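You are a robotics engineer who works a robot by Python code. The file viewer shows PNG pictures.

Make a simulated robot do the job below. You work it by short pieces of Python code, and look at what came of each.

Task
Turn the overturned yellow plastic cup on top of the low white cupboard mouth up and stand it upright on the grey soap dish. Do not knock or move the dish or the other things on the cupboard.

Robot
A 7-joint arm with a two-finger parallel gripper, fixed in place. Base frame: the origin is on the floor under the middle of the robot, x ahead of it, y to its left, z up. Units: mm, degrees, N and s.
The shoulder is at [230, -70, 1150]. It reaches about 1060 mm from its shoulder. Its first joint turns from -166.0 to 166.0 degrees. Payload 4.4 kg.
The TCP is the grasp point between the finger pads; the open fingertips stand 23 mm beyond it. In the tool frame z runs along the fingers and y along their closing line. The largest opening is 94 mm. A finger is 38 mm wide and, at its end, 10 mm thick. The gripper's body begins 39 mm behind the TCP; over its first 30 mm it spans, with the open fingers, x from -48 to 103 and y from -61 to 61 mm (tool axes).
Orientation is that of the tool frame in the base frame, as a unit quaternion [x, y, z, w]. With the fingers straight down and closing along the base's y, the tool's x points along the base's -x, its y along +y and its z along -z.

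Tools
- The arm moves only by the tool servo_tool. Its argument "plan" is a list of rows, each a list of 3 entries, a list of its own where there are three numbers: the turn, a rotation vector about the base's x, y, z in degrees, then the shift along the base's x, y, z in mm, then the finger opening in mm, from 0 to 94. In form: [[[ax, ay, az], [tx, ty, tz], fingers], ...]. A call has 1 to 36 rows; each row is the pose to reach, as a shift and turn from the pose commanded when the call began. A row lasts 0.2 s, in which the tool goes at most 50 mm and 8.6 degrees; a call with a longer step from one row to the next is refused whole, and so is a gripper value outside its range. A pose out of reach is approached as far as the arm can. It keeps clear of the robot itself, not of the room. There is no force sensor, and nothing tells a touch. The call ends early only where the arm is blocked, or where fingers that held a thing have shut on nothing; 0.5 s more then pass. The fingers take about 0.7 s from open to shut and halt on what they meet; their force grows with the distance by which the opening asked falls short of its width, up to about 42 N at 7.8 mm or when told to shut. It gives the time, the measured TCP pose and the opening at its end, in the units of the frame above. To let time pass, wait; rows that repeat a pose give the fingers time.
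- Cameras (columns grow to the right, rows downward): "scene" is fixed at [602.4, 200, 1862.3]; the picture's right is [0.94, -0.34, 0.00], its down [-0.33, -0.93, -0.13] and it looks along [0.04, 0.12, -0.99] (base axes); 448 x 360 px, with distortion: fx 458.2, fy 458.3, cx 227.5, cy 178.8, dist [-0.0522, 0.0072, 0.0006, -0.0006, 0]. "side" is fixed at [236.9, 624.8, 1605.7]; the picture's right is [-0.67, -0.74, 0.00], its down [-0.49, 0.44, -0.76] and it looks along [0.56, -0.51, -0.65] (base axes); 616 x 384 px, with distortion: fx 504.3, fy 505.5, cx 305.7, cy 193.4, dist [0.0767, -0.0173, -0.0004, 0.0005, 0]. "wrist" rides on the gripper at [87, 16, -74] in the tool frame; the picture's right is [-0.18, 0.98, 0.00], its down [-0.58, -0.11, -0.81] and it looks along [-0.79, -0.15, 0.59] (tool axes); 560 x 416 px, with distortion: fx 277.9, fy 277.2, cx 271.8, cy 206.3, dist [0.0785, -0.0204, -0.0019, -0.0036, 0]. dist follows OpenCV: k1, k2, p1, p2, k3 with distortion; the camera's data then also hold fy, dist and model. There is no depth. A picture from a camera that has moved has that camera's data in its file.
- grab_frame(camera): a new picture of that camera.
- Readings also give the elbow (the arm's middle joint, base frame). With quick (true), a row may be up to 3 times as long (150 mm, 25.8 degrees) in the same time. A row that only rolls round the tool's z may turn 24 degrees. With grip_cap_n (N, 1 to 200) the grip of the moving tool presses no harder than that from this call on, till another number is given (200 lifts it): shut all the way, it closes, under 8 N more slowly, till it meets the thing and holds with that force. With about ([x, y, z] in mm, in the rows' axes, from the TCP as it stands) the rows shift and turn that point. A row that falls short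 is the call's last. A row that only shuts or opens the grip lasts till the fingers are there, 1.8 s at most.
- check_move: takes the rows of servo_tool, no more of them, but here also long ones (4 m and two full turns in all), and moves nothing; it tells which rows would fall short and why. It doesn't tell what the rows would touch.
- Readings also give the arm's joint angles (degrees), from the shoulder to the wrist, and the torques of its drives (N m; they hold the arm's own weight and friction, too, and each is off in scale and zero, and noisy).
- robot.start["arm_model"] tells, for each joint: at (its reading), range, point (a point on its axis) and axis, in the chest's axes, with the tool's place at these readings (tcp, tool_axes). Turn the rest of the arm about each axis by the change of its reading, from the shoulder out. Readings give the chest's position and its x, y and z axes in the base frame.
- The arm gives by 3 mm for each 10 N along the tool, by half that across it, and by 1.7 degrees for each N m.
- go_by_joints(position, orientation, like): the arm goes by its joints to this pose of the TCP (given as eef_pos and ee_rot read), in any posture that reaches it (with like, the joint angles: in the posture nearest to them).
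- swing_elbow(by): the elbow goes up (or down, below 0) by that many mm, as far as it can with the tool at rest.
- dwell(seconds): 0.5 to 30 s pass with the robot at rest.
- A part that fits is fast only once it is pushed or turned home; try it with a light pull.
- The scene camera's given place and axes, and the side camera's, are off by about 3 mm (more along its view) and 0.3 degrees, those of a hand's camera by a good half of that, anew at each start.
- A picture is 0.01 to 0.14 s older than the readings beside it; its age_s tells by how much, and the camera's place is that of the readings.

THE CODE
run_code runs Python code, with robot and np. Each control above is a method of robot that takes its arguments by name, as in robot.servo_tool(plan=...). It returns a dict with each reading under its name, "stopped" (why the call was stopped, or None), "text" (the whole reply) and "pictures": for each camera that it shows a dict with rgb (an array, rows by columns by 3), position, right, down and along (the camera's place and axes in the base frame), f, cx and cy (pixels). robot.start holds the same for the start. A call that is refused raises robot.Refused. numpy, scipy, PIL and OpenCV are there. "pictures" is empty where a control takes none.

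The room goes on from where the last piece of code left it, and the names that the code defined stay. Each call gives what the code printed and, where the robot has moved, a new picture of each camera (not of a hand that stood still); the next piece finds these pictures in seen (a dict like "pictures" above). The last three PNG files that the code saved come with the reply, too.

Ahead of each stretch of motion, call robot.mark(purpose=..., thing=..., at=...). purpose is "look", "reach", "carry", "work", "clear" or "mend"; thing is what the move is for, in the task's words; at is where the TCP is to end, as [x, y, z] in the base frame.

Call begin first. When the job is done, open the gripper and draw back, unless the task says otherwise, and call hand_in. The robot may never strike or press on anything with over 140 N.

Request:
begin()

```text
The code runs in /workdir/runs/start0.
time: 0.0
eef_pos: [604.0, -7.8, 1274.3]
ee_rot: [0.0, 1.0, 0.0, -0.001]
grip_width: 94.0
joint angles: [-7.6, -5.6, 1.7, 124.8, 0.2, 60.8, 9.1]
joint torques: [1.59, -9.76, 1.1, -10.56, -0.29, -0.07, 0.18]
elbow: [225.4, -69.3, 1617.3]
chest position: [230.8, 0.4, 1149.5]
chest axes: [[1.0, 0.0, -0.001], [0.0, 1.0, 0.0002], [0.001, -0.0002, 1.0]]
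at 0 s; pictures: scene, wrist, side
```

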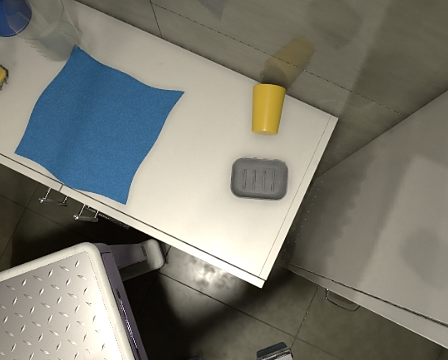

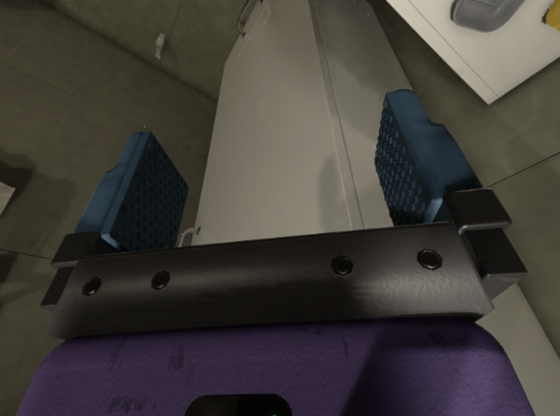

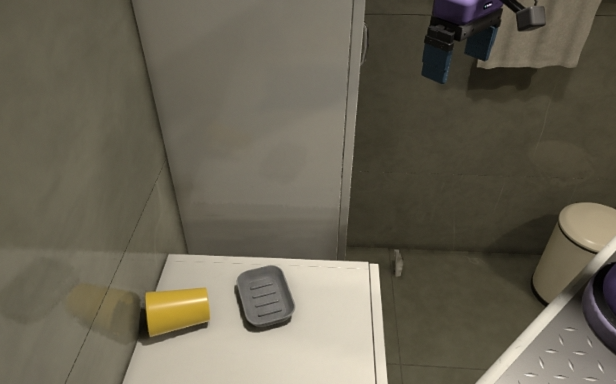

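```python
from PIL import Image
import cv2
print(robot.start.keys())
P=robot.start['pictures']
for k,v in P.items():
    print(k,{a:b for a,b in v.items() if a!='rgb'}, v['rgb'].shape)
print(robot.start['arm_model'])
def crop(p,box,s,name):
    im=Image.fromarray(p['rgb']).crop(box)
    im=im.resize((im.width*s,im.height*s),Image.BICUBIC); im.save(name)
crop(P['scene'],(210,60,350,210),7,'a.png')
crop(P['side'],(110,240,310,360),5,'b.png')
crop(P['wrist'],(380,0,560,130),5,'c.png')
```

```text
dict_keys(['stopped', 'text', 'time', 'eef_pos', 'ee_rot', 'grip_width', 'joint angles', 'joint torques', 'elbow', 'chest position', 'chest axes', 'pictures', 'arm_model'])
scene {'position': array([ 602.4,  200. , 1862.3]), 'right': array([ 0.9417, -0.3364,  0.    ]), 'down': array([-0.3336, -0.934 , -0.128 ]), 'along': array([ 0.0431,  0.1206, -0.9918]), 'f': 458.2, 'cx': 227.5, 'cy': 178.8, 'fy': 458.3, 'dist': array([-0.0522,  0.0072,  0.0006, -0.0006,  0.    ]), 'model': 'radial', 'age_s': 0.078} (360, 448, 3)
wrist {'position': array([ 517. ,    7.5, 1348.1]), 'right': array([ 1.850e-01,  9.827e-01, -5.000e-04]), 'down': array([ 0.5831, -0.1093,  0.805 ]), 'along': array([ 0.7911, -0.1492, -0.5932]), 'f': 277.9, 'cx': 271.8, 'cy': 206.3, 'fy': 277.2, 'dist': array([ 0.0785, -0.0204, -0.0019, -0.0036,  0.    ]), 'model': 'radial', 'age_s': 0.102} (416, 560, 3)
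side {'position': array([ 236.9,  624.8, 1605.7]), 'right': array([-0.6676, -0.7445,  0.    ]), 'down': array([-0.4853,  0.4351, -0.7584]), 'along': array([ 0.5647, -0.5063, -0.6518]), 'f': 504.3, 'cx': 305.7, 'cy': 193.4, 'fy': 505.5, 'dist': array([ 0.0767, -0.0173, -0.0004,  0.0005,  0.    ]), 'model': 'radial', 'age_s': 0.081} (384, 616, 3)
{'at': [-7.56, -5.58, 1.68, 124.81, 0.19, 60.77, 9.15], 'range': [[-164.0, 164.0], [-84.0, 118.0], [-147.0, 147.0], [2.0, 147.0], [-164.0, 164.0], [-115.0, 115.0], [-172.0, 172.0]], 'point': [[-1.0, -69.8, -159.5], [-1.2, -69.8, 0.5], [-14.8, -71.6, 139.8], [-5.5, -69.0, 468.8], [128.7, -47.2, 440.8], [371.1, -8.2, 303.7], [371.2, -8.3, 233.7]], 'axis': [[0.001, -0.0002, -1.0], [-0.1316, 0.9913, -0.0003], [-0.0974, -0.0126, 0.9952], [-0.1605, 0.987, -0.0032], [0.862, 0.1386, -0.4875], [-0.159, 0.9873, -0.0004], [0.0011, -0.0002, -1.0]], 'slides': [False, False, False, False, False, False, False], 'tcp': [371.3, -8.3, 126.7], 'tool_axes': [[-1.0, 0.0, -0.0011], [0.0, 1.0, -0.0002], [0.0011, -0.0002, -1.0]]}
at 0 s; pictures: a.png, b.png, c.png
```

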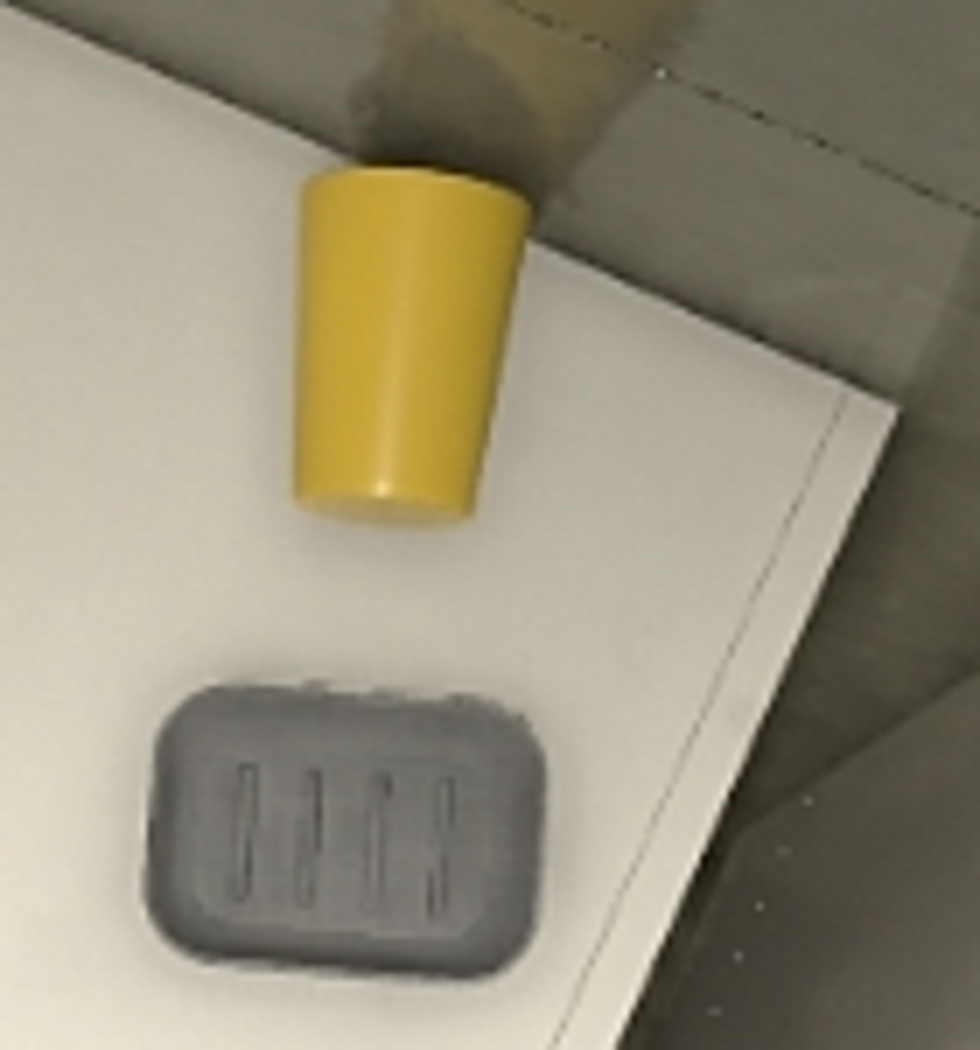

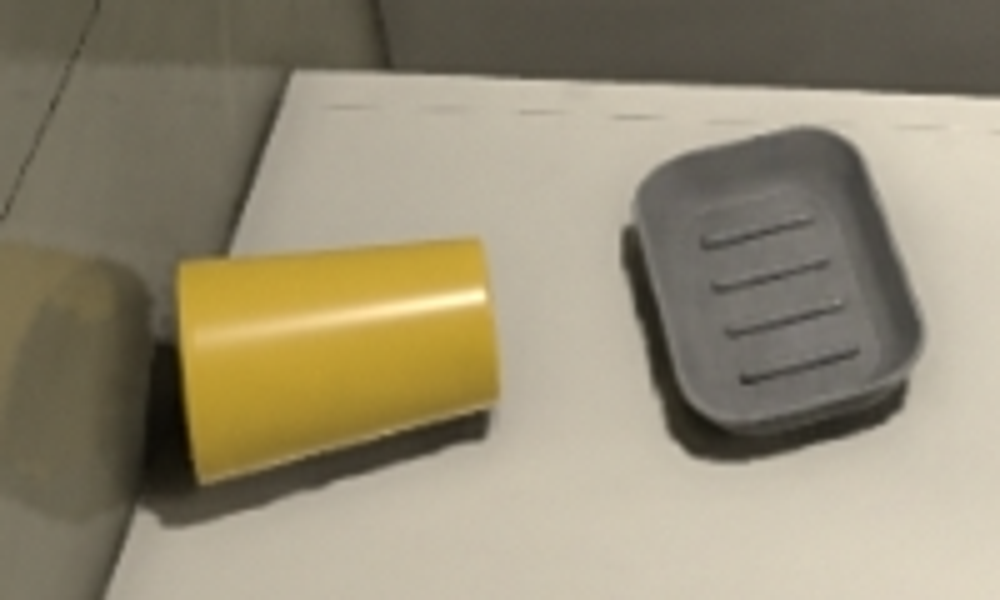

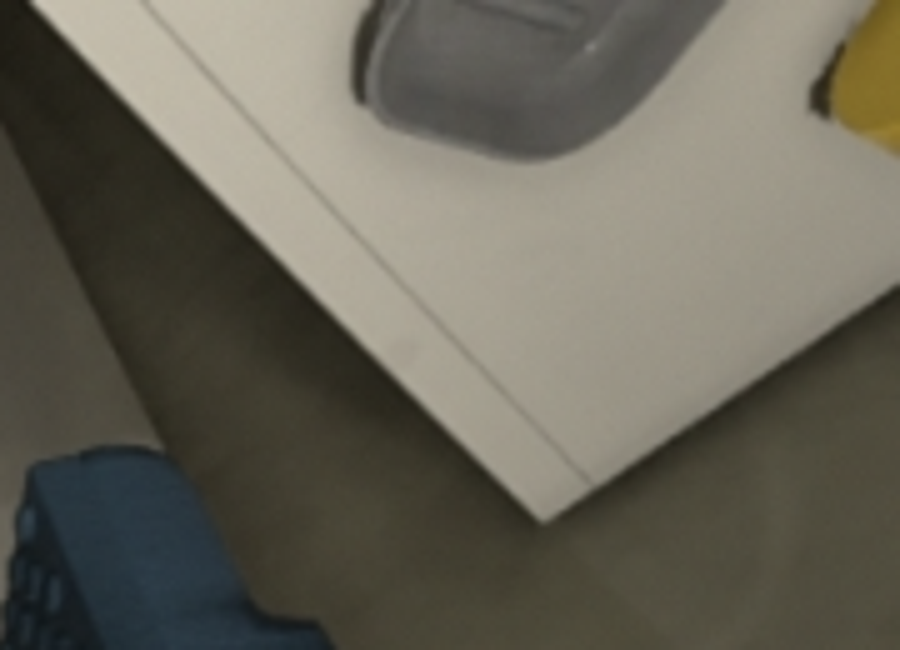

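```python
def K(p): return np.array([[p['f'],0,p['cx']],[0,p['fy'],p['cy']],[0,0,1]])
def Rm(p): return np.array([p['right'],p['down'],p['along']])
def ray(p,u,v):
    x=cv2.undistortPoints(np.array([[[u,v]]],float),K(p),np.array(p['dist'])).ravel()
    d=Rm(p).T@np.array([x[0],x[1],1]); return np.array(p['position']),d/np.linalg.norm(d)
def proj(p,X):
    X=np.atleast_2d(X).astype(float)
    Xc=(X-p['position'])@Rm(p).T
    return cv2.projectPoints(Xc,np.zeros(3),np.zeros(3),K(p),np.array(p['dist']))[0].reshape(-1,2)
def tri(rs):
    A=sum(np.eye(3)-np.outer(d,d) for o,d in rs); b=sum((np.eye(3)-np.outer(d,d))@o for o,d in rs)
    X=np.linalg.solve(A,b)
    return X,[round(float(np.linalg.norm(np.cross(X-o,d))),1) for o,d in rs]
def onz(p,u,v,z):
    o,d=ray(p,u,v); return o+d*(z-o[2])/d[2]
sc,sd,wr=P['scene'],P['side'],P['wrist']
A=lambda x,y:(210+(x+.5)/7-.5,60+(y+.5)/7-.5)
B=lambda x,y:(110+(x+.5)/5-.5,240+(y+.5)/5-.5)
C=lambda x,y:(380+(x+.5)/5-.5,(y+.5)/5-.5)
np.set_printoptions(precision=1,suppress=True)
print('corner back',tri([ray(sc,*A(900,408)),ray(sd,*B(293,70)),ray(wr,*C(544,524))]))
print('corner back',tri([ray(sc,*A(900,408)),ray(sd,*B(293,70))]))
print('corner front',tri([ray(sc,262,288),ray(sd,378,264)]))
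for a,b in [((247,765),(742,380)),((238,900),(858,350)),((315,770),(727,333)),((305,905),(843,305)),((381,775),(714,288)),((372,912),(828,262)),((447,780),(702,243)),((438,915),(815,218))]:
    print('rib',tri([ray(sc,*A(*a)),ray(sd,*B(*b))]))
crop(sc,(0,0,448,360),3,'a.png'); crop(sd,(0,0,616,384),2,'b.png');crop(wr,(0,0,560,416),2,'c.png')
```

```text
corner back (array([932.3, 368. , 850.1]), [2.6, 4.2, 3.7])
corner back (array([928.5, 369.4, 859.3]), [1.1, 1.1])
corner front (array([637.1,  73.7, 850.3]), [0.6, 0.6])
rib (array([689.8, 329.9, 864.8]), [0.9, 0.9])
rib (array([672.8, 290.9, 863.6]), [1.1, 1.1])
rib (array([709.5, 321.3, 864.2]), [1.0, 1.0])
rib (array([692. , 282.3, 863. ]), [0.9, 0.9])
rib (array([728.5, 312.8, 864.1]), [0.9, 0.9])
rib (array([711.3, 273.4, 861.7]), [1.1, 1.1])
rib (array([747.3, 304.1, 864.9]), [0.8, 0.8])
rib (array([729.9, 265.1, 863.1]), [0.6, 0.6])
at 0 s; pictures: a.png, b.png, c.png
```

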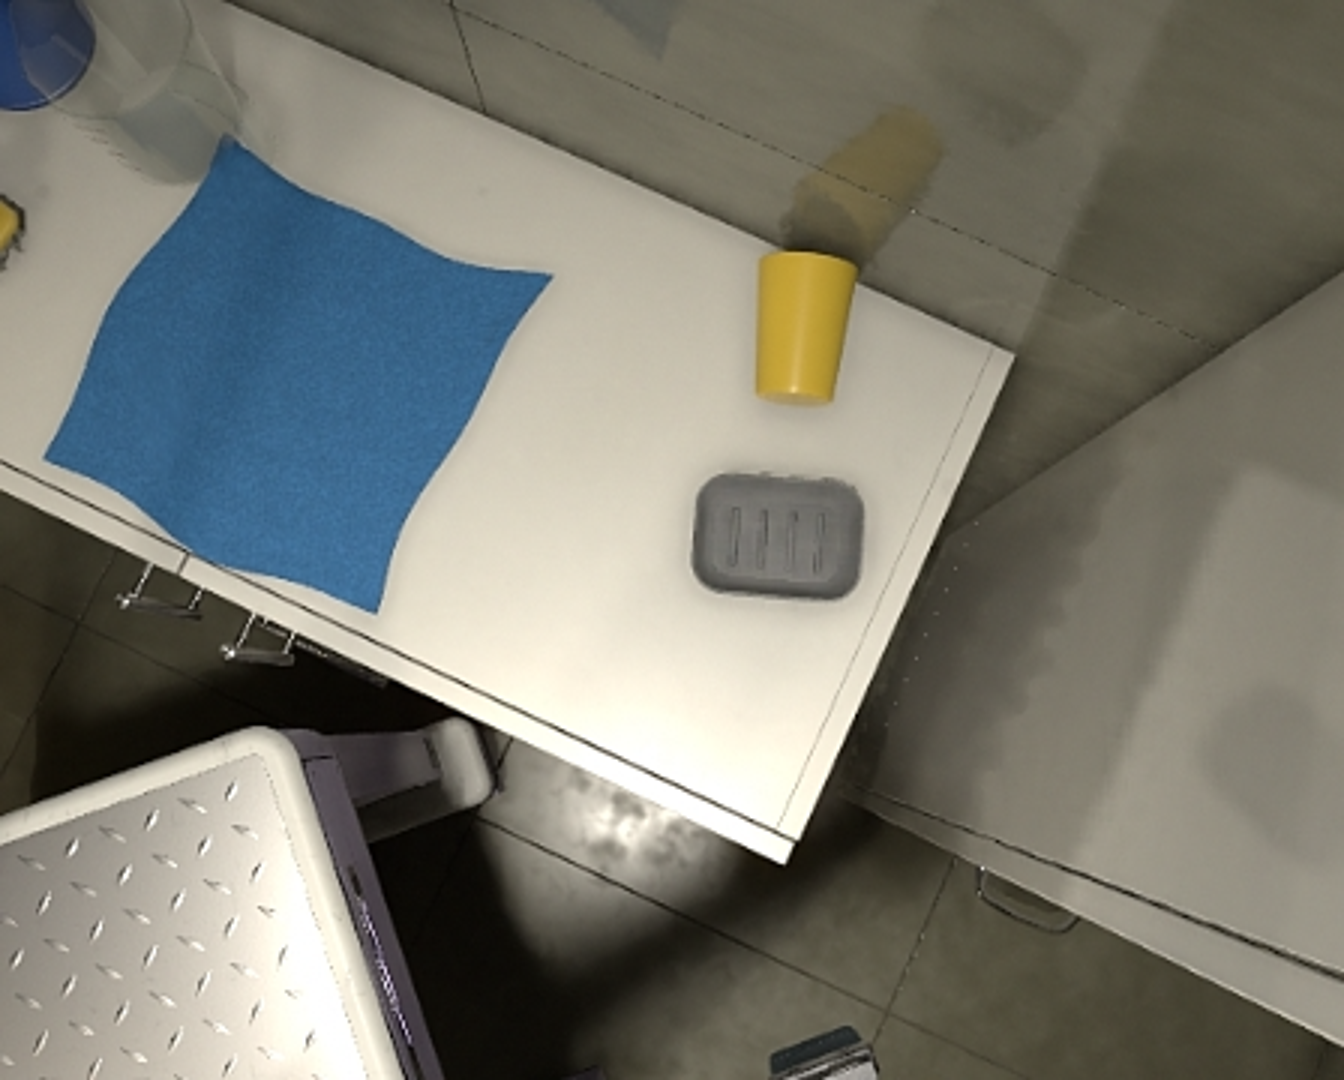

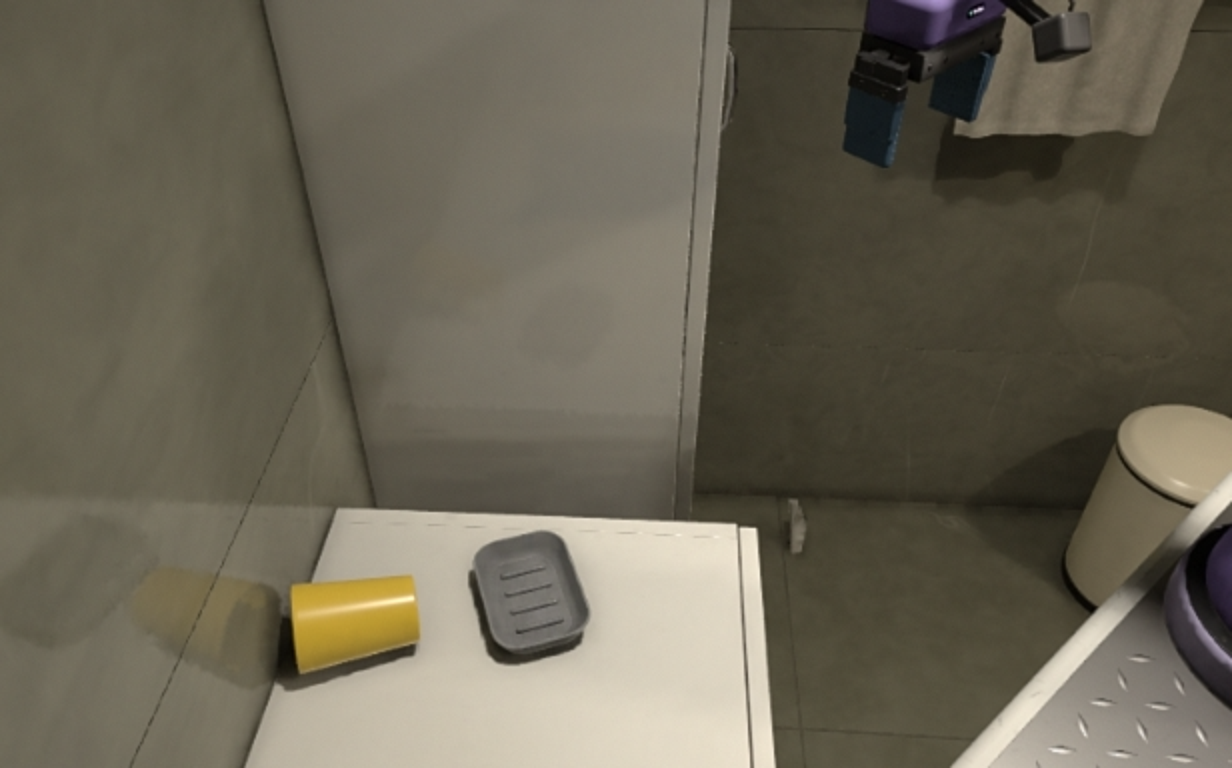

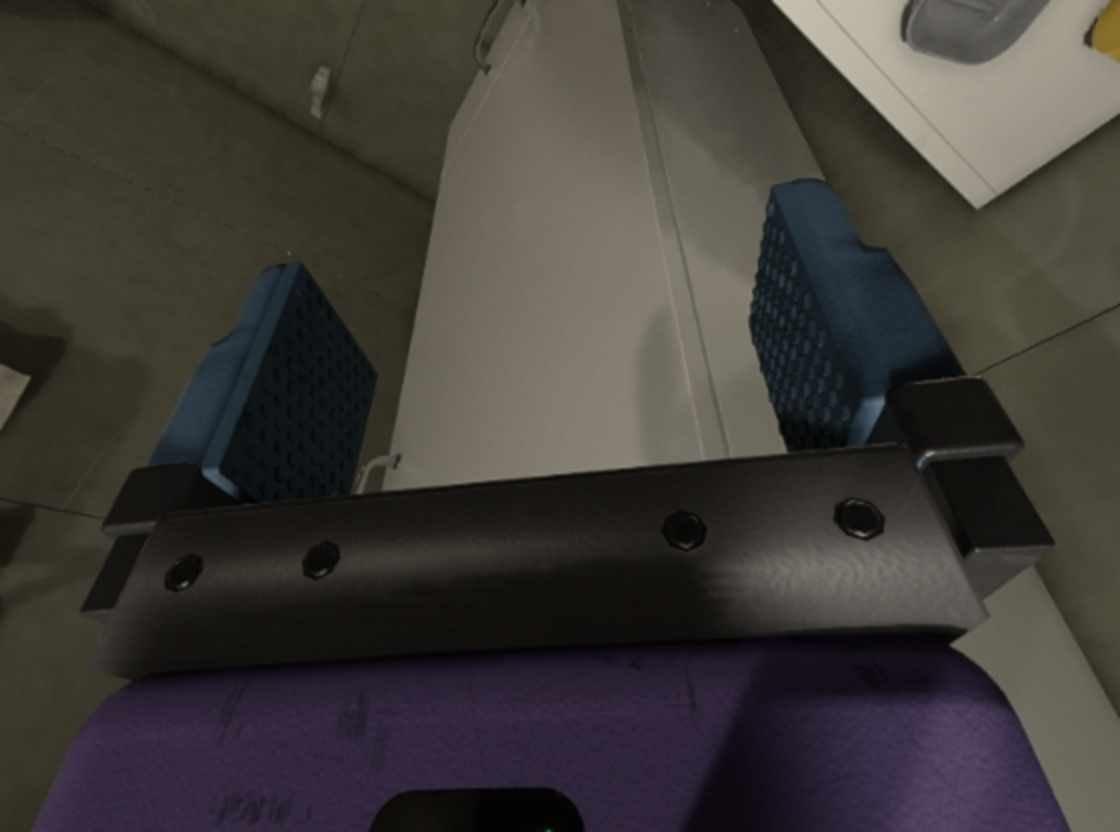

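```python
from scipy.optimize import least_squares
from scipy.spatial.transform import Rotation as Rot
from scipy.spatial import ConvexHull
def avg(cam,n=6):
    fs=[robot.grab_frame(camera=cam)['pictures'][cam] for _ in range(n)]
    p=dict(fs[0]); p['rgb']=np.mean([f['rgb'] for f in fs],0).round().astype(np.uint8); return p
def ycontour(p,box,thr=None,s=6):
    im=p['rgb'][box[1]:box[3],box[0]:box[2]].astype(np.float32)
    y=(im[...,0]+im[...,1])/2-im[...,2]
    y=cv2.resize(y,None,fx=s,fy=s,interpolation=cv2.INTER_CUBIC)
    m=(y>thr).astype(np.uint8)
    c=max(cv2.findContours(m,cv2.RETR_EXTERNAL,cv2.CHAIN_APPROX_NONE)[0],key=cv2.contourArea).reshape(-1,2)
    return (c+.5)/s-.5+np.array(box[:2])
c1=ycontour(sc,(240,75,300,145),62); c2=ycontour(sd,(135,275,220,345),58)
def cone(b,a,L,r0,r1,n=72):
    a=a/np.linalg.norm(a); u=np.cross(a,[0.3,0.1,1.] if abs(a[2])<.9 else [1,0,0]);u/=np.linalg.norm(u); v=np.cross(a,u)
    t=np.linspace(0,2*np.pi,n,endpoint=False); c=np.outer(np.cos(t),u)+np.outer(np.sin(t),v)
    return np.vstack([b+r0*c,b+L*a+r1*c])
def sdist(p,pts,c):
    h=ConvexHull(proj(p,pts)); return (c@h.equations[:,:2].T+h.equations[:,2]).max(1)
def axis(az,el): return np.array([np.cos(az)*np.cos(el),np.sin(az)*np.cos(el),np.sin(el)])
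def res(x):
    pts=cone(x[:3],axis(x[3],x[4]),*x[5:8]); return np.r_[sdist(sc,pts,c1[::4]),sdist(sd,pts,c2[::4])]
r=least_squares(res,[765,385,882,1.15,0.08,100,28,36],loss='soft_l1',f_scale=.3,x_scale=[1,1,1,.01,.01,1,1,1]); x=r.x
print(x,np.degrees(x[3:5]),np.std(r.fun))
pts=cone(x[:3],axis(x[3],x[4]),*x[5:8]); print('low',pts[:72,2].min(),pts[72:,2].min(),'mouth',pts[72:].mean(0))
def overlay(p,box,s,pts,name):
    im=cv2.resize(p['rgb'][box[1]:box[3],box[0]:box[2]],None,fx=s,fy=s,interpolation=cv2.INTER_CUBIC).copy()
    for q in (proj(p,pts)-box[:2]+.5)*s-.5:
        if np.all(np.abs(q)<1e4): cv2.circle(im,tuple(int(round(t)) for t in q),1,(255,0,0),-1)
    Image.fromarray(im).save(name)
overlay(sc,(210,60,350,210),7,pts,'a.png');overlay(sd,(110,240,310,360),5,pts,'b.png');overlay(wr,(380,0,560,130),5,pts,'c.png')
S3=lambda x,y:((x+.5)/3-.5,(y+.5)/3-.5); S2=lambda x,y:((x+.5)/2-.5,(y+.5)/2-.5)
for q in [(1014,355),(860,283),(500,121),(230,0),(786,864),(0,492),(552,275),(377,613),(230,137)]: print(q,onz(sc,*S3(*q),854))
for q in [(338,508),(246,766),(756,528),(776,766)]: print(q,onz(sd,*S2(*q),854))
```

```text
[754.6 389.4 889.5   1.1   0.1  98.5  27.6  35.4] [64.1  5.2] 0.3937070621272084
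low 862.1033808990163 863.3089958249973 mouth [797.4 477.7 898.5]
(1014, 355) [928.3 369.5 854. ]
(860, 283) [838.1 461.1 854. ]
(500, 121) [621.8 676.6 854. ]
(230, 0) [453.  846.4 854. ]
(786, 864) [636.   74.7 854. ]
(0, 492) [174. 528. 854.]
(552, 275) [619.8 545.6 854. ]
(377, 613) [414.9 345.7 854. ]
(230, 137) [420.2 736.3 854. ]
(338, 508) [933.4 367.7 854. ]
(246, 766) [740.8 559.5 854. ]
(756, 528) [636.3  76.7 854. ]
(776, 766) [460.8 250.1 854. ]
at 0 s; pictures: a.png, b.png, c.png
```

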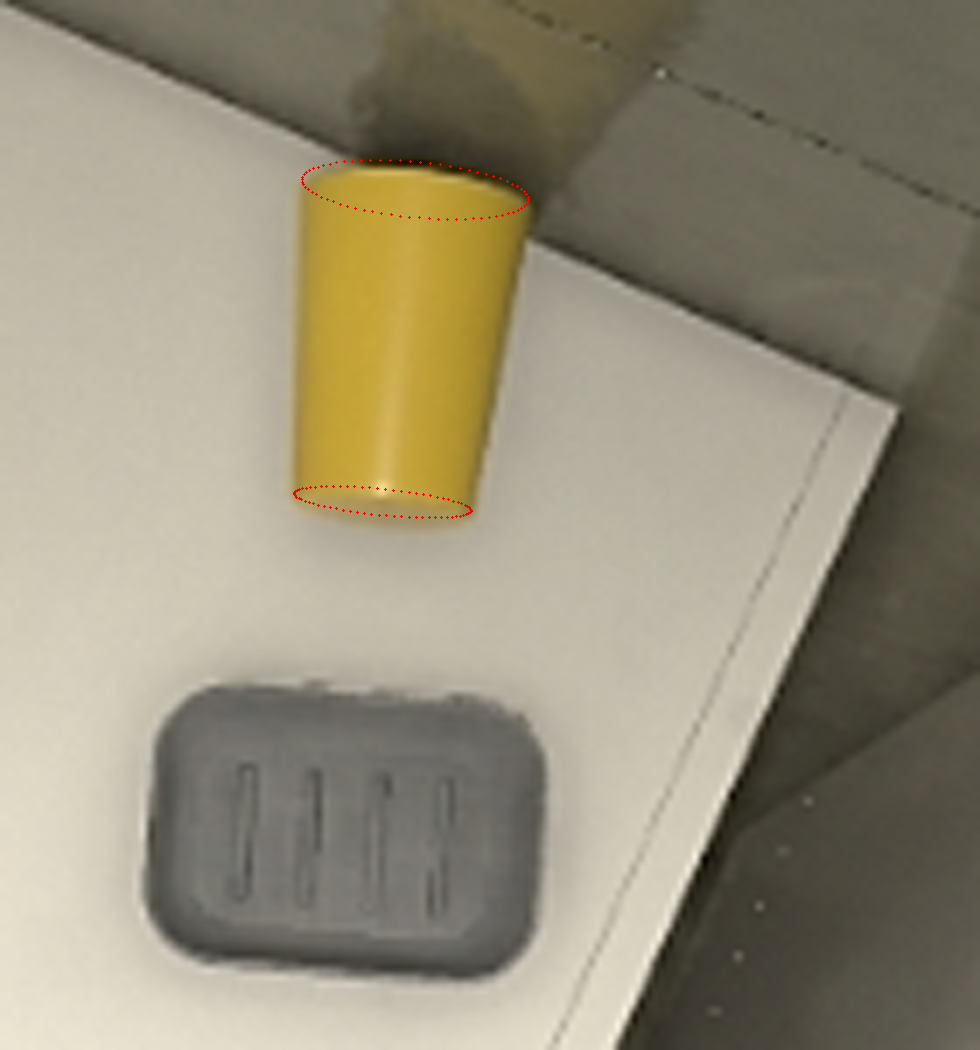

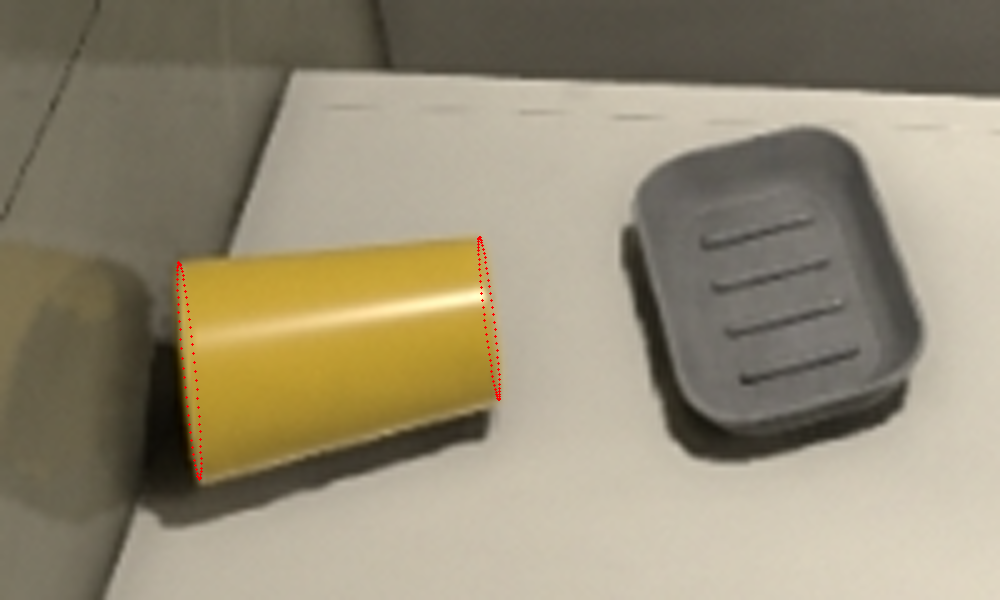

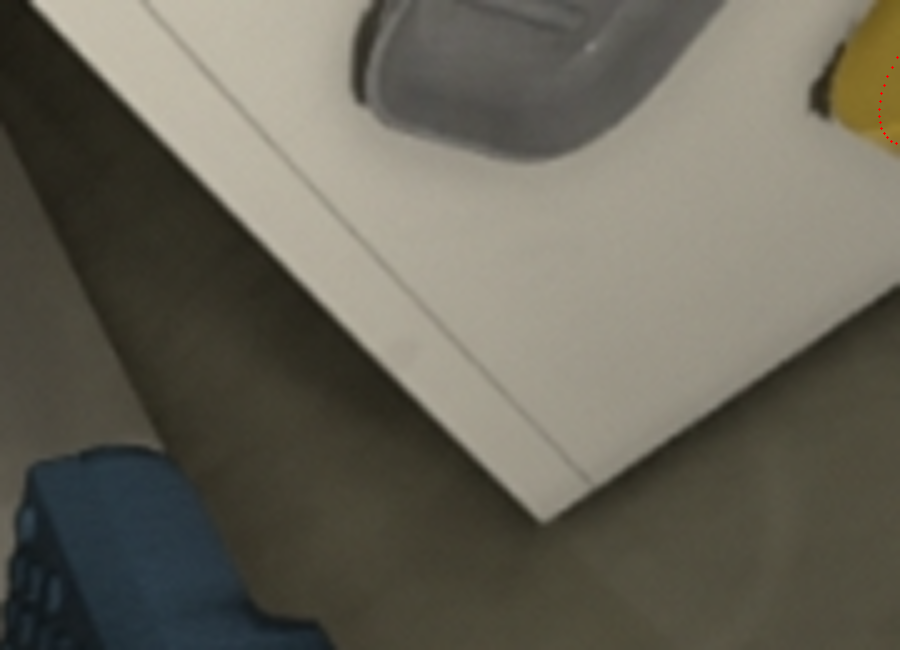

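```python
def uw(X): X=np.asarray(X); return np.array([(X[...,0]-X[...,1])/2**.5,(1299-X[...,0]-X[...,1])/2**.5,X[...,2]]).T
# tall cabinet: vertical edges seen in both cameras
def vline(p,q):
    o,d=ray(p,*q); return o[:2],d[:2]/np.linalg.norm(d[:2])
def x2(a,b):
    t=np.linalg.solve(np.array([a[1],-b[1]]).T,b[0]-a[0]); return np.r_[a[0]+t[0]*a[1],0]
print('cab back',uw(x2(vline(sc,S3(1340,271)),vline(sd,S2(320,260)))))
print('cab front',uw(x2(vline(sc,S3(1340,1045)),vline(sd,S2(712,260)))))
def ori(az,lean):
    az,l=np.radians([az,lean]); f=np.array([np.cos(az),np.sin(az),0]); y=np.array([-f[1],f[0],0]); z=f*np.sin(l)-np.array([0,0,1])*np.cos(l)
    return Rot.from_matrix(np.array([np.cross(y,z),y,z]).T)
cmd=[np.array(robot.start['eef_pos'],float),Rot.from_quat(robot.start['ee_rot'])]
def row(p,R,g): return [list(map(float,(R*cmd[1].inv()).as_rotvec(degrees=True))),list(map(float,np.array(p)-cmd[0])),float(g)]
W=[((665,190,1090),ori(45,5)),((757,396,985),ori(64,15)),((770,422,892),ori(64,15)),((740,410,950),ori(64,15)),((570,370,892),ori(64,15)),((592,415,895),ori(64,-35)),((600,380,1000),ori(64,0)),((708,292,1000),ori(64,50)),((708,292,945),ori(64,50)),((680,235,1030),ori(64,50))]
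r=robot.check_move(plan=[row(p,R,94) for p,R in W]); print(r['text'])
```

```text
cab back [496.7  -2.5   0. ]
cab front [457.1 355.2   0. ]
every row is in reach
at 0 s; pictures: scene, wrist, side
```

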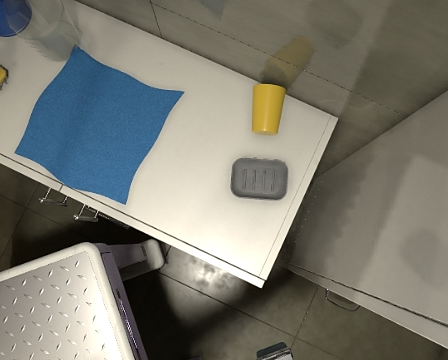

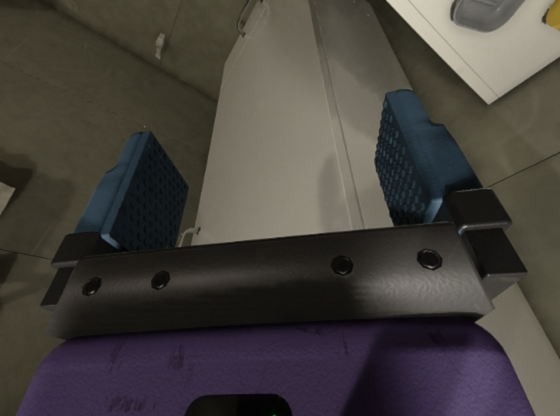

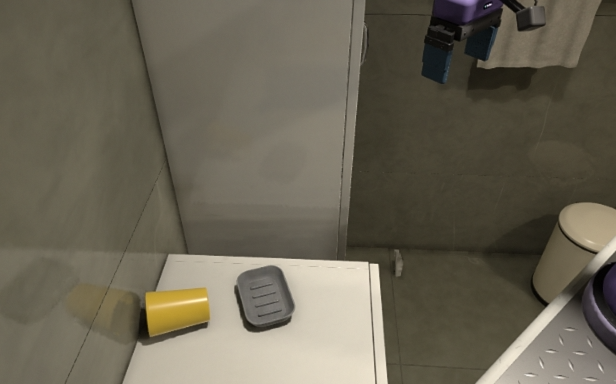

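```python
for q in [(640,150),(700,440)]:
    print(uw(x2(vline(wr,S2(*q)),vline(sd,S2(712,260)))), x2(vline(wr,S2(*q)),vline(sd,S2(712,260))))
print(uw(x2(vline(wr,S2(790,120)),vline(sd,S2(320,260)))))
from scipy.interpolate import CubicSpline
def plan_fn(fn,vmax=38,wmax=6.5,nmin=4,ramp=0.3):
    # fn(t)->(pos,Rot,grip), t in 0..1 ; eased in and out
    ts=np.linspace(0,1,401); S=[fn(t) for t in ts]
    d=[max(np.linalg.norm(b[0]-a[0])/vmax,np.degrees((b[1]*a[1].inv()).magnitude())/wmax,1e-6) for a,b in zip(S,S[1:])]
    s=np.r_[0,np.cumsum(d)]
    k=np.linspace(0,1,1001); v=np.clip(np.minimum(k,1-k)/ramp,0,1)*.9+.1; e=np.cumsum(v); e=(e-e[0])/(e[-1]-e[0])
    n=max(nmin,int(np.ceil(s[-1]/v.mean())))
    return [fn(np.interp(np.interp(i/n,k,e)*s[-1],s,ts)) for i in range(1,n+1)]
def bez(pts):
    pts=[np.array(p,float) for p in pts]
    def f(t):
        q=pts
        while len(q)>1: q=[a*(1-t)+b*t for a,b in zip(q,q[1:])]
        return q[0]
    return f
def go(poses,**kw):
    global last
    r=robot.servo_tool(plan=[row(*p) for p in poses],**kw)
    cmd[0]=np.array(poses[-1][0],float); cmd[1]=poses[-1][1]; last=r
    print(len(poses),'rows; stopped:',r['stopped']); print(r['text'])
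    print('err',np.array(r['eef_pos'])-cmd[0],(Rot.from_quat(r['ee_rot'])*cmd[1].inv()).as_rotvec(degrees=True))
    return r
def path(ctrl):
    b=bez(ctrl)
    return lambda t:(b(t)[:3],ori(b(t)[3],b(t)[4]),b(t)[5])
pl=plan_fn(path([[*cmd[0],0,0,94],[598,120,1175,30,0,94],[652,228,1080,55,4,94]]))
cc=x2(vline(wr,S2(700,440)),vline(sd,S2(712,260)))
print(len(pl),min(np.linalg.norm(p[0][:2]-cc[:2]) for p in pl)); print(robot.check_move(plan=[row(*p) for p in pl])['text'])
sc0,sd0=avg('scene'),avg('side')
```

```text
[507.4 358.4   0. ] [754.9  37.3   0. ]
[503.8 358.2   0. ] [752.5  40.    0. ]
[508.8  -7.3   0. ]
12 148.50653453814562
every row is in reach
at 0 s; pictures: scene, wrist, side
```

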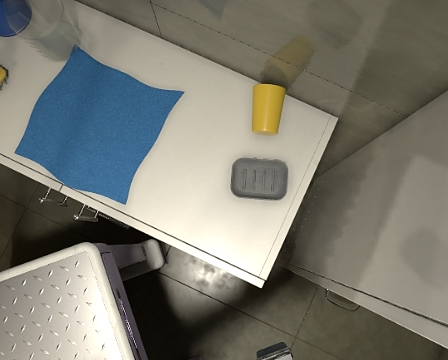

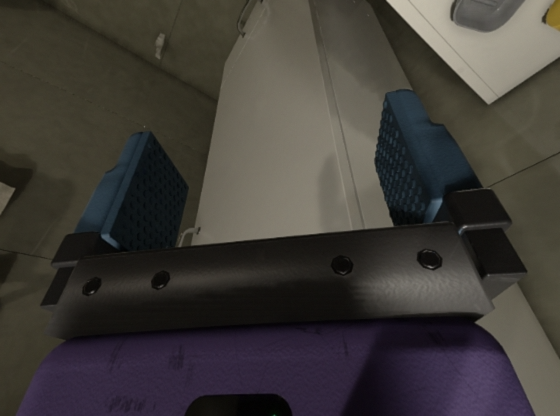

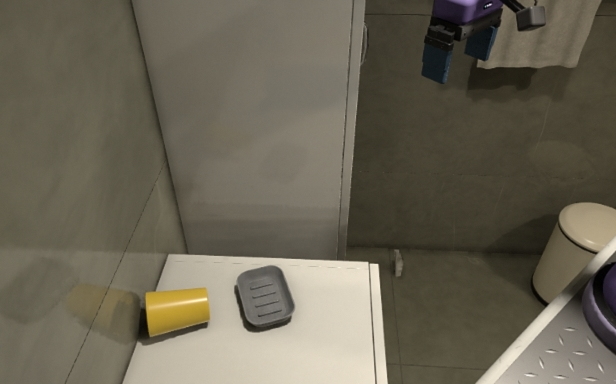

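```python
R0=Rot.from_quat(robot.start['ee_rot']); p0=np.array(robot.start['eef_pos'])
def wcam(p,R):
    d=dict(wr); D=R*R0.inv()
    d['position']=np.array(p)+D.apply(wr['position']-p0)
    for k in('right','down','along'): d[k]=D.apply(wr[k])
    return d
for p,az,l in [((652,228,1080),55,4),((665,240,1060),58,4),((675,260,1040),60,4),((680,270,1030),60,5)]:
    print(p,proj(wcam(p,ori(az,l)),np.array([[692,257,880],[710,297,863],[755,389,885],[797,478,930]])).tolist())
```

```text
(652, 228, 1080) [[262.05666808105786, 44.313836370071954], [278.1269572796507, 75.25000488108287], [302.6084721210728, 152.6844098221755], [321.16860647109286, 215.57589209280104]]
(665, 240, 1060) [[259.92776005601695, 34.80557720448061], [275.6769095249912, 71.01210942216062], [298.28506564914665, 155.871896865503], [315.04379990331995, 222.58789997188123]]
(675, 260, 1040) [[249.51343977126942, 16.71743171974805], [267.46072204297843, 61.23020966108368], [291.00924669341805, 156.65780178923825], [307.5995380777565, 228.5328970184382]]
(680, 270, 1030) [[242.77417577078484, 1.2347376367381173], [263.3421026964136, 51.324598276729404], [289.1805584865775, 153.53208536132655], [306.6935785524539, 228.03543336207153]]
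at 0 s; pictures: none, as the robot has not moved
```

```python
robot.mark(purpose="reach",thing="yellow plastic cup",at=[770,422,892])
pl=plan_fn(path([[*cmd[0],0,0,94],[605,125,1160,32,0,94],[672,252,1045,60,5,94]]))
r=go(pl)
w1=avg('wrist'); sc1=avg('scene'); sd1=avg('side')
crop(w1,(170,0,390,270),4,'a.png'); crop(sd1,(200,0,500,280),4,'b.png')
```

```text
14 rows; stopped: None
time: 3.8
eef_pos: [670.9, 250.3, 1045.6]
ee_rot: [-0.498, 0.866, 0.022, 0.036]
grip_width: 94.0
joint angles: [-22.3, 29.5, 16.2, 116.7, -11.3, 30.7, -14.1]
joint torques: [1.8, -23.95, 3.07, -7.09, -0.23, -0.23, 0.12]
elbow: [471.3, 41.5, 1536.5]
joints allow a turn about the tool's z of: [250.0, -200.0]
chest position: [231.0, 0.8, 1149.4]
chest axes: [[1.0, 0.0, -0.0013], [0.0, 1.0, -0.0002], [0.0013, 0.0002, 1.0]]
err [-1.1 -1.7  0.6] [-0.1  0.2 -0.2]
at 4 s; pictures: scene, wrist, side, a.png, b.png
```

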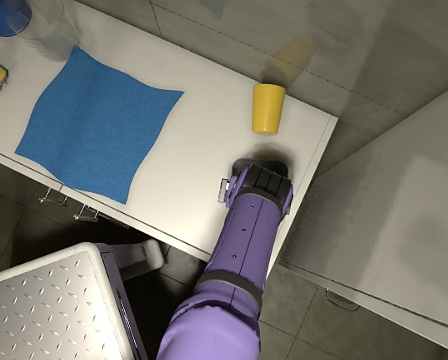

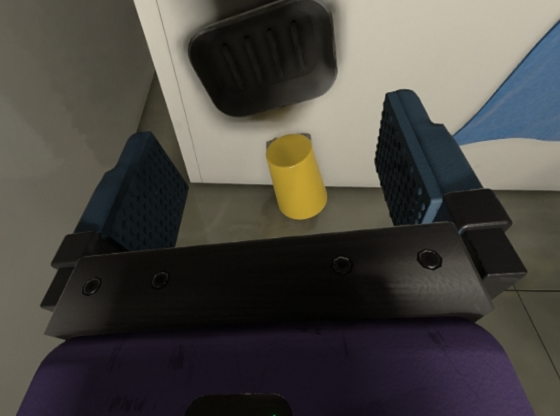

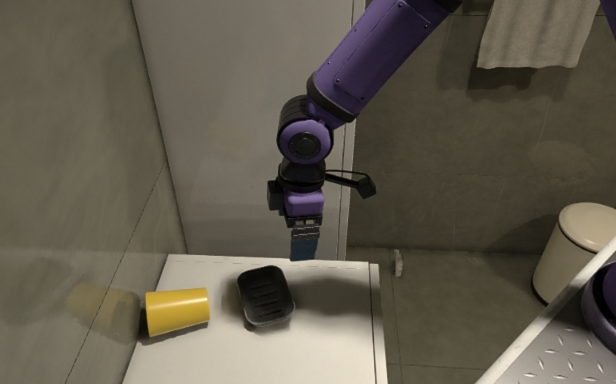

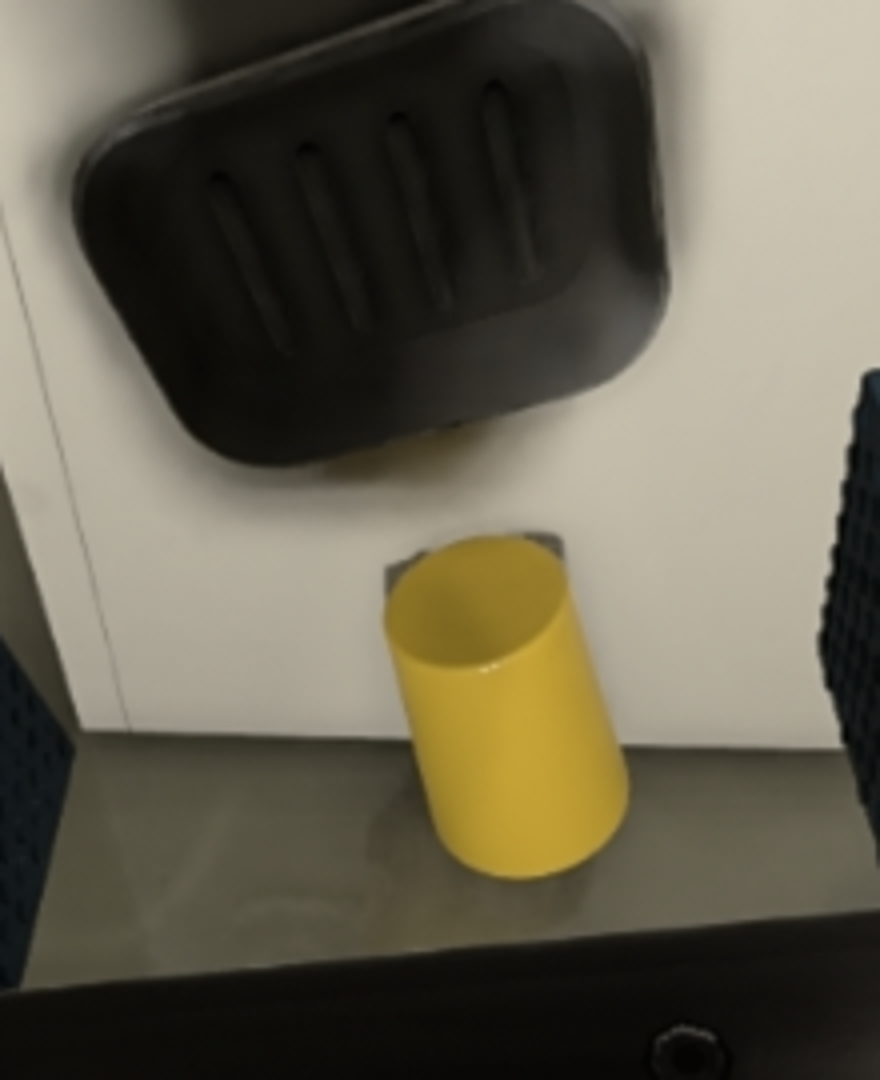

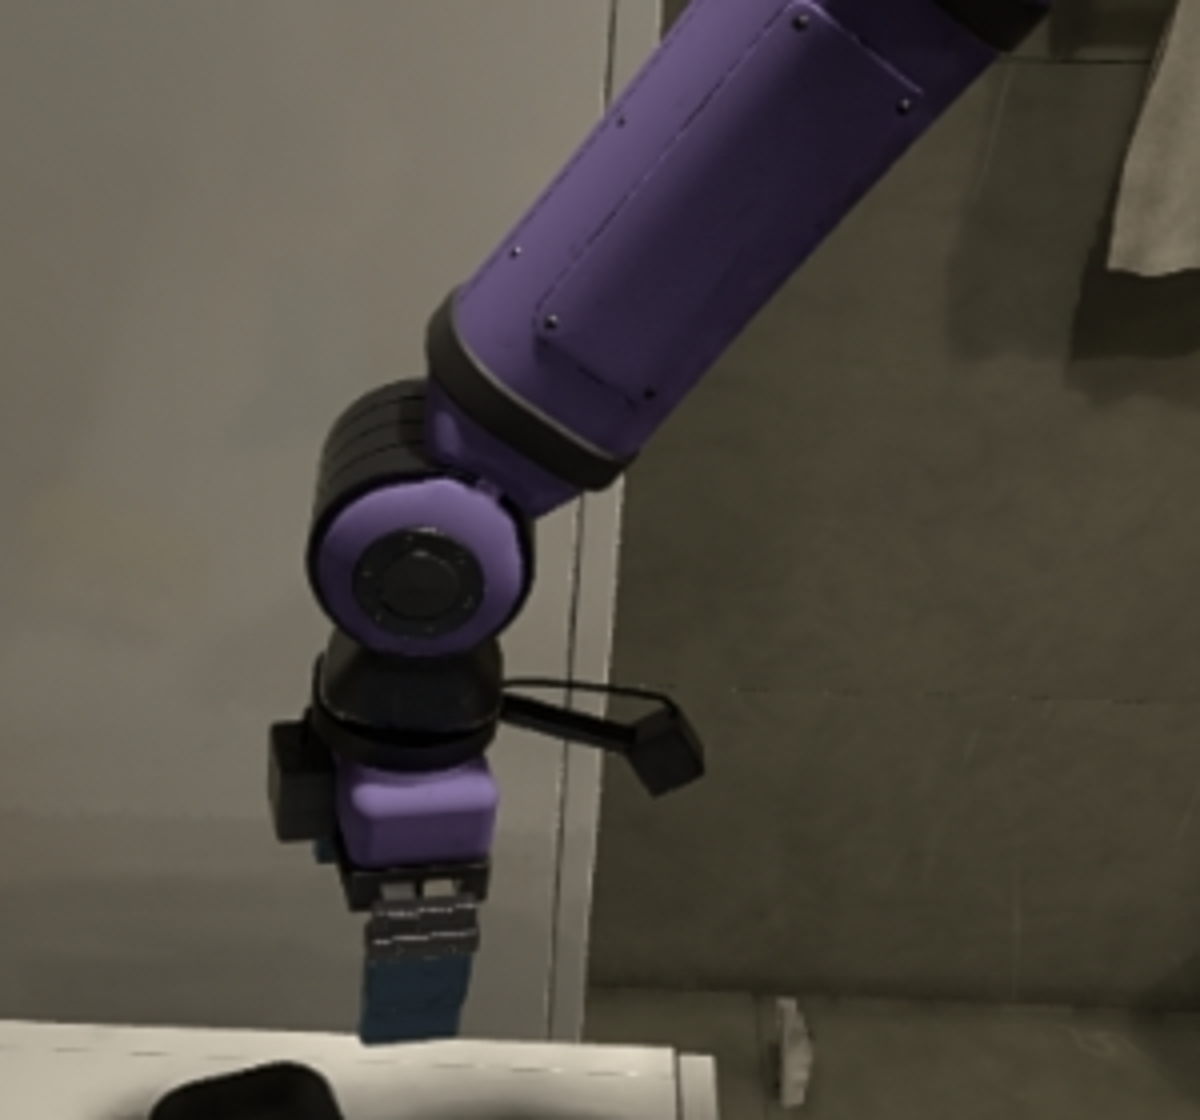

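```python
from scipy.ndimage import map_coordinates, gaussian_filter1d
def snap(p,pts,nrm,w=2.5,ming=8):
    im=p['rgb'].astype(float); t=np.arange(-w-1,w+1.01,.1); out=[]
    for q,n in zip(pts,nrm):
        S=q+np.outer(t,n)
        if S[:,0].min()<0 or S[:,1].min()<0 or S[:,0].max()>im.shape[1]-1 or S[:,1].max()>im.shape[0]-1: continue
        v=np.array([map_coordinates(im[...,c],[S[:,1],S[:,0]],order=1) for c in range(3)])
        g=np.linalg.norm(gaussian_filter1d(v,5,axis=1,order=1),axis=0)*10
        i=np.argmax(g[10:-10])+10
        if g[i]>ming and 10<i<len(t)-11: out.append(S[i])
    return np.array(out)
def hullpts(q,step=1.5):
    h=ConvexHull(q); v=q[h.vertices]; v=np.vstack([v,v[:1]]); s=np.r_[0,np.cumsum(np.linalg.norm(np.diff(v,axis=0),axis=1))]
    u=np.arange(0,s[-1],step); P_=np.c_[np.interp(u,s,v[:,0]),np.interp(u,s,v[:,1])]
    T=np.roll(P_,-1,0)-np.roll(P_,1,0); T/=np.linalg.norm(T,axis=1)[:,None]
    return P_,np.c_[T[:,1],-T[:,0]]
def seg(p,a,b,n=15):
    a,b=np.array(a,float),np.array(b,float); d=(b-a)/np.linalg.norm(b-a)
    return snap(p,np.linspace(a,b,n),np.tile([d[1],-d[0]],(n,1)))
D=lambda x,y:(170+(x+.5)/4-.5,(y+.5)/4-.5)
cups={'sc':snap(sc0,*hullpts(c1)),'sd':snap(sd0,*hullpts(c2)),'w1':snap(w1,*hullpts(ycontour(w1,(255,128,340,228),55)))}
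back={'sc':np.vstack([seg(sc0,S3(500,121),S3(740,230)),seg(sc0,S3(880,292),S3(1000,349),6)]),'sd':np.vstack([seg(sd0,S2(336,514),S2(315,572),8),seg(sd0,S2(270,700),S2(248,760),8)]),'w1':np.vstack([seg(w1,D(95,729),D(400,740),10),seg(w1,D(640,746),D(830,749),10)]),'w0':seg(wr,C(560,513),C(870,303),10)}
right={'sc':seg(sc0,S3(1010,363),S3(805,825)),'sd':seg(sd0,S2(345,508),S2(730,523)),'w1':seg(w1,(189,178),(135,8)),'w0':seg(wr,C(530,510),C(60,32))}
ribs=[]
for a,b,c in [((247,765),(742,380),(534,278)),((238,900),(858,350),(493,88)),((315,770),(727,333),(447,305)),((305,905),(843,305),(398,120)),((381,775),(714,288),(363,328)),((372,912),(828,262),(307,150)),((447,780),(702,243),(288,352)),((438,915),(815,218),(219,180))]:
    ribs.append({'sc':A(*a),'sd':B(*b),'w1':D(*c)})
base={'sc':sc0,'sd':sd0,'w1':w1,'w0':wr}
def adj(p,e):
    d=dict(p); M=Rm(p); d['position']=p['position']+M.T@e[:3]; M2=Rot.from_rotvec(e[3:],degrees=True).as_matrix()@M
    d['right'],d['down'],d['along']=M2; return d
def ldist(p,X0,X1,q):
    M=Rm(p); n=np.cross(M@(X0-p['position']),M@(X1-p['position'])); n/=np.linalg.norm(n[:2])
    u=cv2.undistortPoints(q.reshape(-1,1,2),K(p),np.array(p['dist'])).reshape(-1,2)
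    return (u@n[:2]+n[2])*p['f']
def cams(x): return {'sc':adj(sc0,x[0:6]),'sd':adj(sd0,x[6:12]),'w1':adj(w1,x[12:18]),'w0':adj(wr,x[12:18])}
def ribpts(y):
    c=y[:3]; f=axis(np.radians(y[3]),0); l=np.array([-f[1],f[0],0])
    return np.array([c+l*y[4]*k+f*y[5]*s for k in(1.5,.5,-.5,-1.5) for s in(1,-1)])
def resb(x,parts=False):
    cs=cams(x); o={}
    o['prior']=x[:18]/np.array([3,3,5,.3,.3,.3]*2+[1.7,1.7,2.8,.18,.18,.18])
    y=x[18:26]; pts=cone(y[:3],axis(*np.radians(y[3:5])),*y[5:8]); H=x[26]
    for k,c in cups.items(): o['cup'+k]=sdist(cs[k],pts,c)/.8
    o['tan']=np.array([pts[:72,2].min()-H,pts[72:,2].min()-H])/.3
    X0=np.r_[x[27:29],H]
    for k in back:
        o['b'+k]=ldist(cs[k],X0,X0+300*axis(np.radians(x[29]),0),back[k])/.8
        o['r'+k]=ldist(cs[k],X0,X0+300*axis(np.radians(x[29]+90),0),right[k])/.8
    rp=ribpts(x[30:36])
    for k in('sc','sd','w1'): o['rib'+k]=(proj(cs[k],rp)-np.array([q[k] for q in ribs])).ravel()/1.
    return o if parts else np.concatenate(list(o.values()))
x0=np.r_[np.zeros(18),755,389,885,64,5,100,28,36,854,930,369,135,710,297,862,66,21,21]
rb=least_squares(resb,x0,loss='soft_l1'); xb=rb.x
sdv=np.sqrt(np.diag(np.linalg.inv(rb.jac.T@rb.jac)))
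np.set_printoptions(precision=2,suppress=True)
print(xb[:18].reshape(3,6)); print('cup',xb[18:26],sdv[18:26]); print('top',xb[26:30],sdv[26:30]); print('ribs',xb[30:],sdv[30:])
print({k:round(float(np.sqrt(np.mean(v**2))),2) for k,v in resb(xb,True).items()})
cs=cams(xb); y=xb[18:26]; pts=np.vstack([cone(y[:3],axis(*np.radians(y[3:5])),*y[5:8]),ribpts(xb[30:])])
overlay(cs['sc'],(210,60,350,210),7,pts,'a.png');overlay(cs['sd'],(110,240,310,360),5,pts,'b.png');overlay(cs['w1'],(170,0,390,270),4,pts,'c.png')
```

```text
[[-0.1   1.06 -0.66  0.02 -0.03 -0.23]
 [ 0.85  1.59  1.44  0.18 -0.06  0.1 ]
 [ 1.51  0.71  0.36 -0.06 -0.09 -0.15]]
cup [755.77 387.25 877.54  63.81   4.8   99.53  28.59  36.91] [1.74 1.98 2.94 0.24 0.24 0.61 0.22 0.26]
top [849.18 931.45 367.93 135.03] [3.05 2.38 2.16 0.18]
ribs [710.25 296.24 855.99  65.47  21.05  21.54] [1.6  1.6  3.13 0.56 0.31 0.32]
{'prior': 0.46, 'cupsc': 0.89, 'cupsd': 0.35, 'cupw1': 0.6, 'tan': 0.3, 'bsc': 0.18, 'rsc': 0.1, 'bsd': 0.13, 'rsd': 0.15, 'bw1': 0.3, 'rw1': 0.11, 'bw0': 0.14, 'rw0': 0.09, 'ribsc': 0.17, 'ribsd': 0.22, 'ribw1': 0.48}
at 4 s; pictures: a.png, b.png, c.png
```

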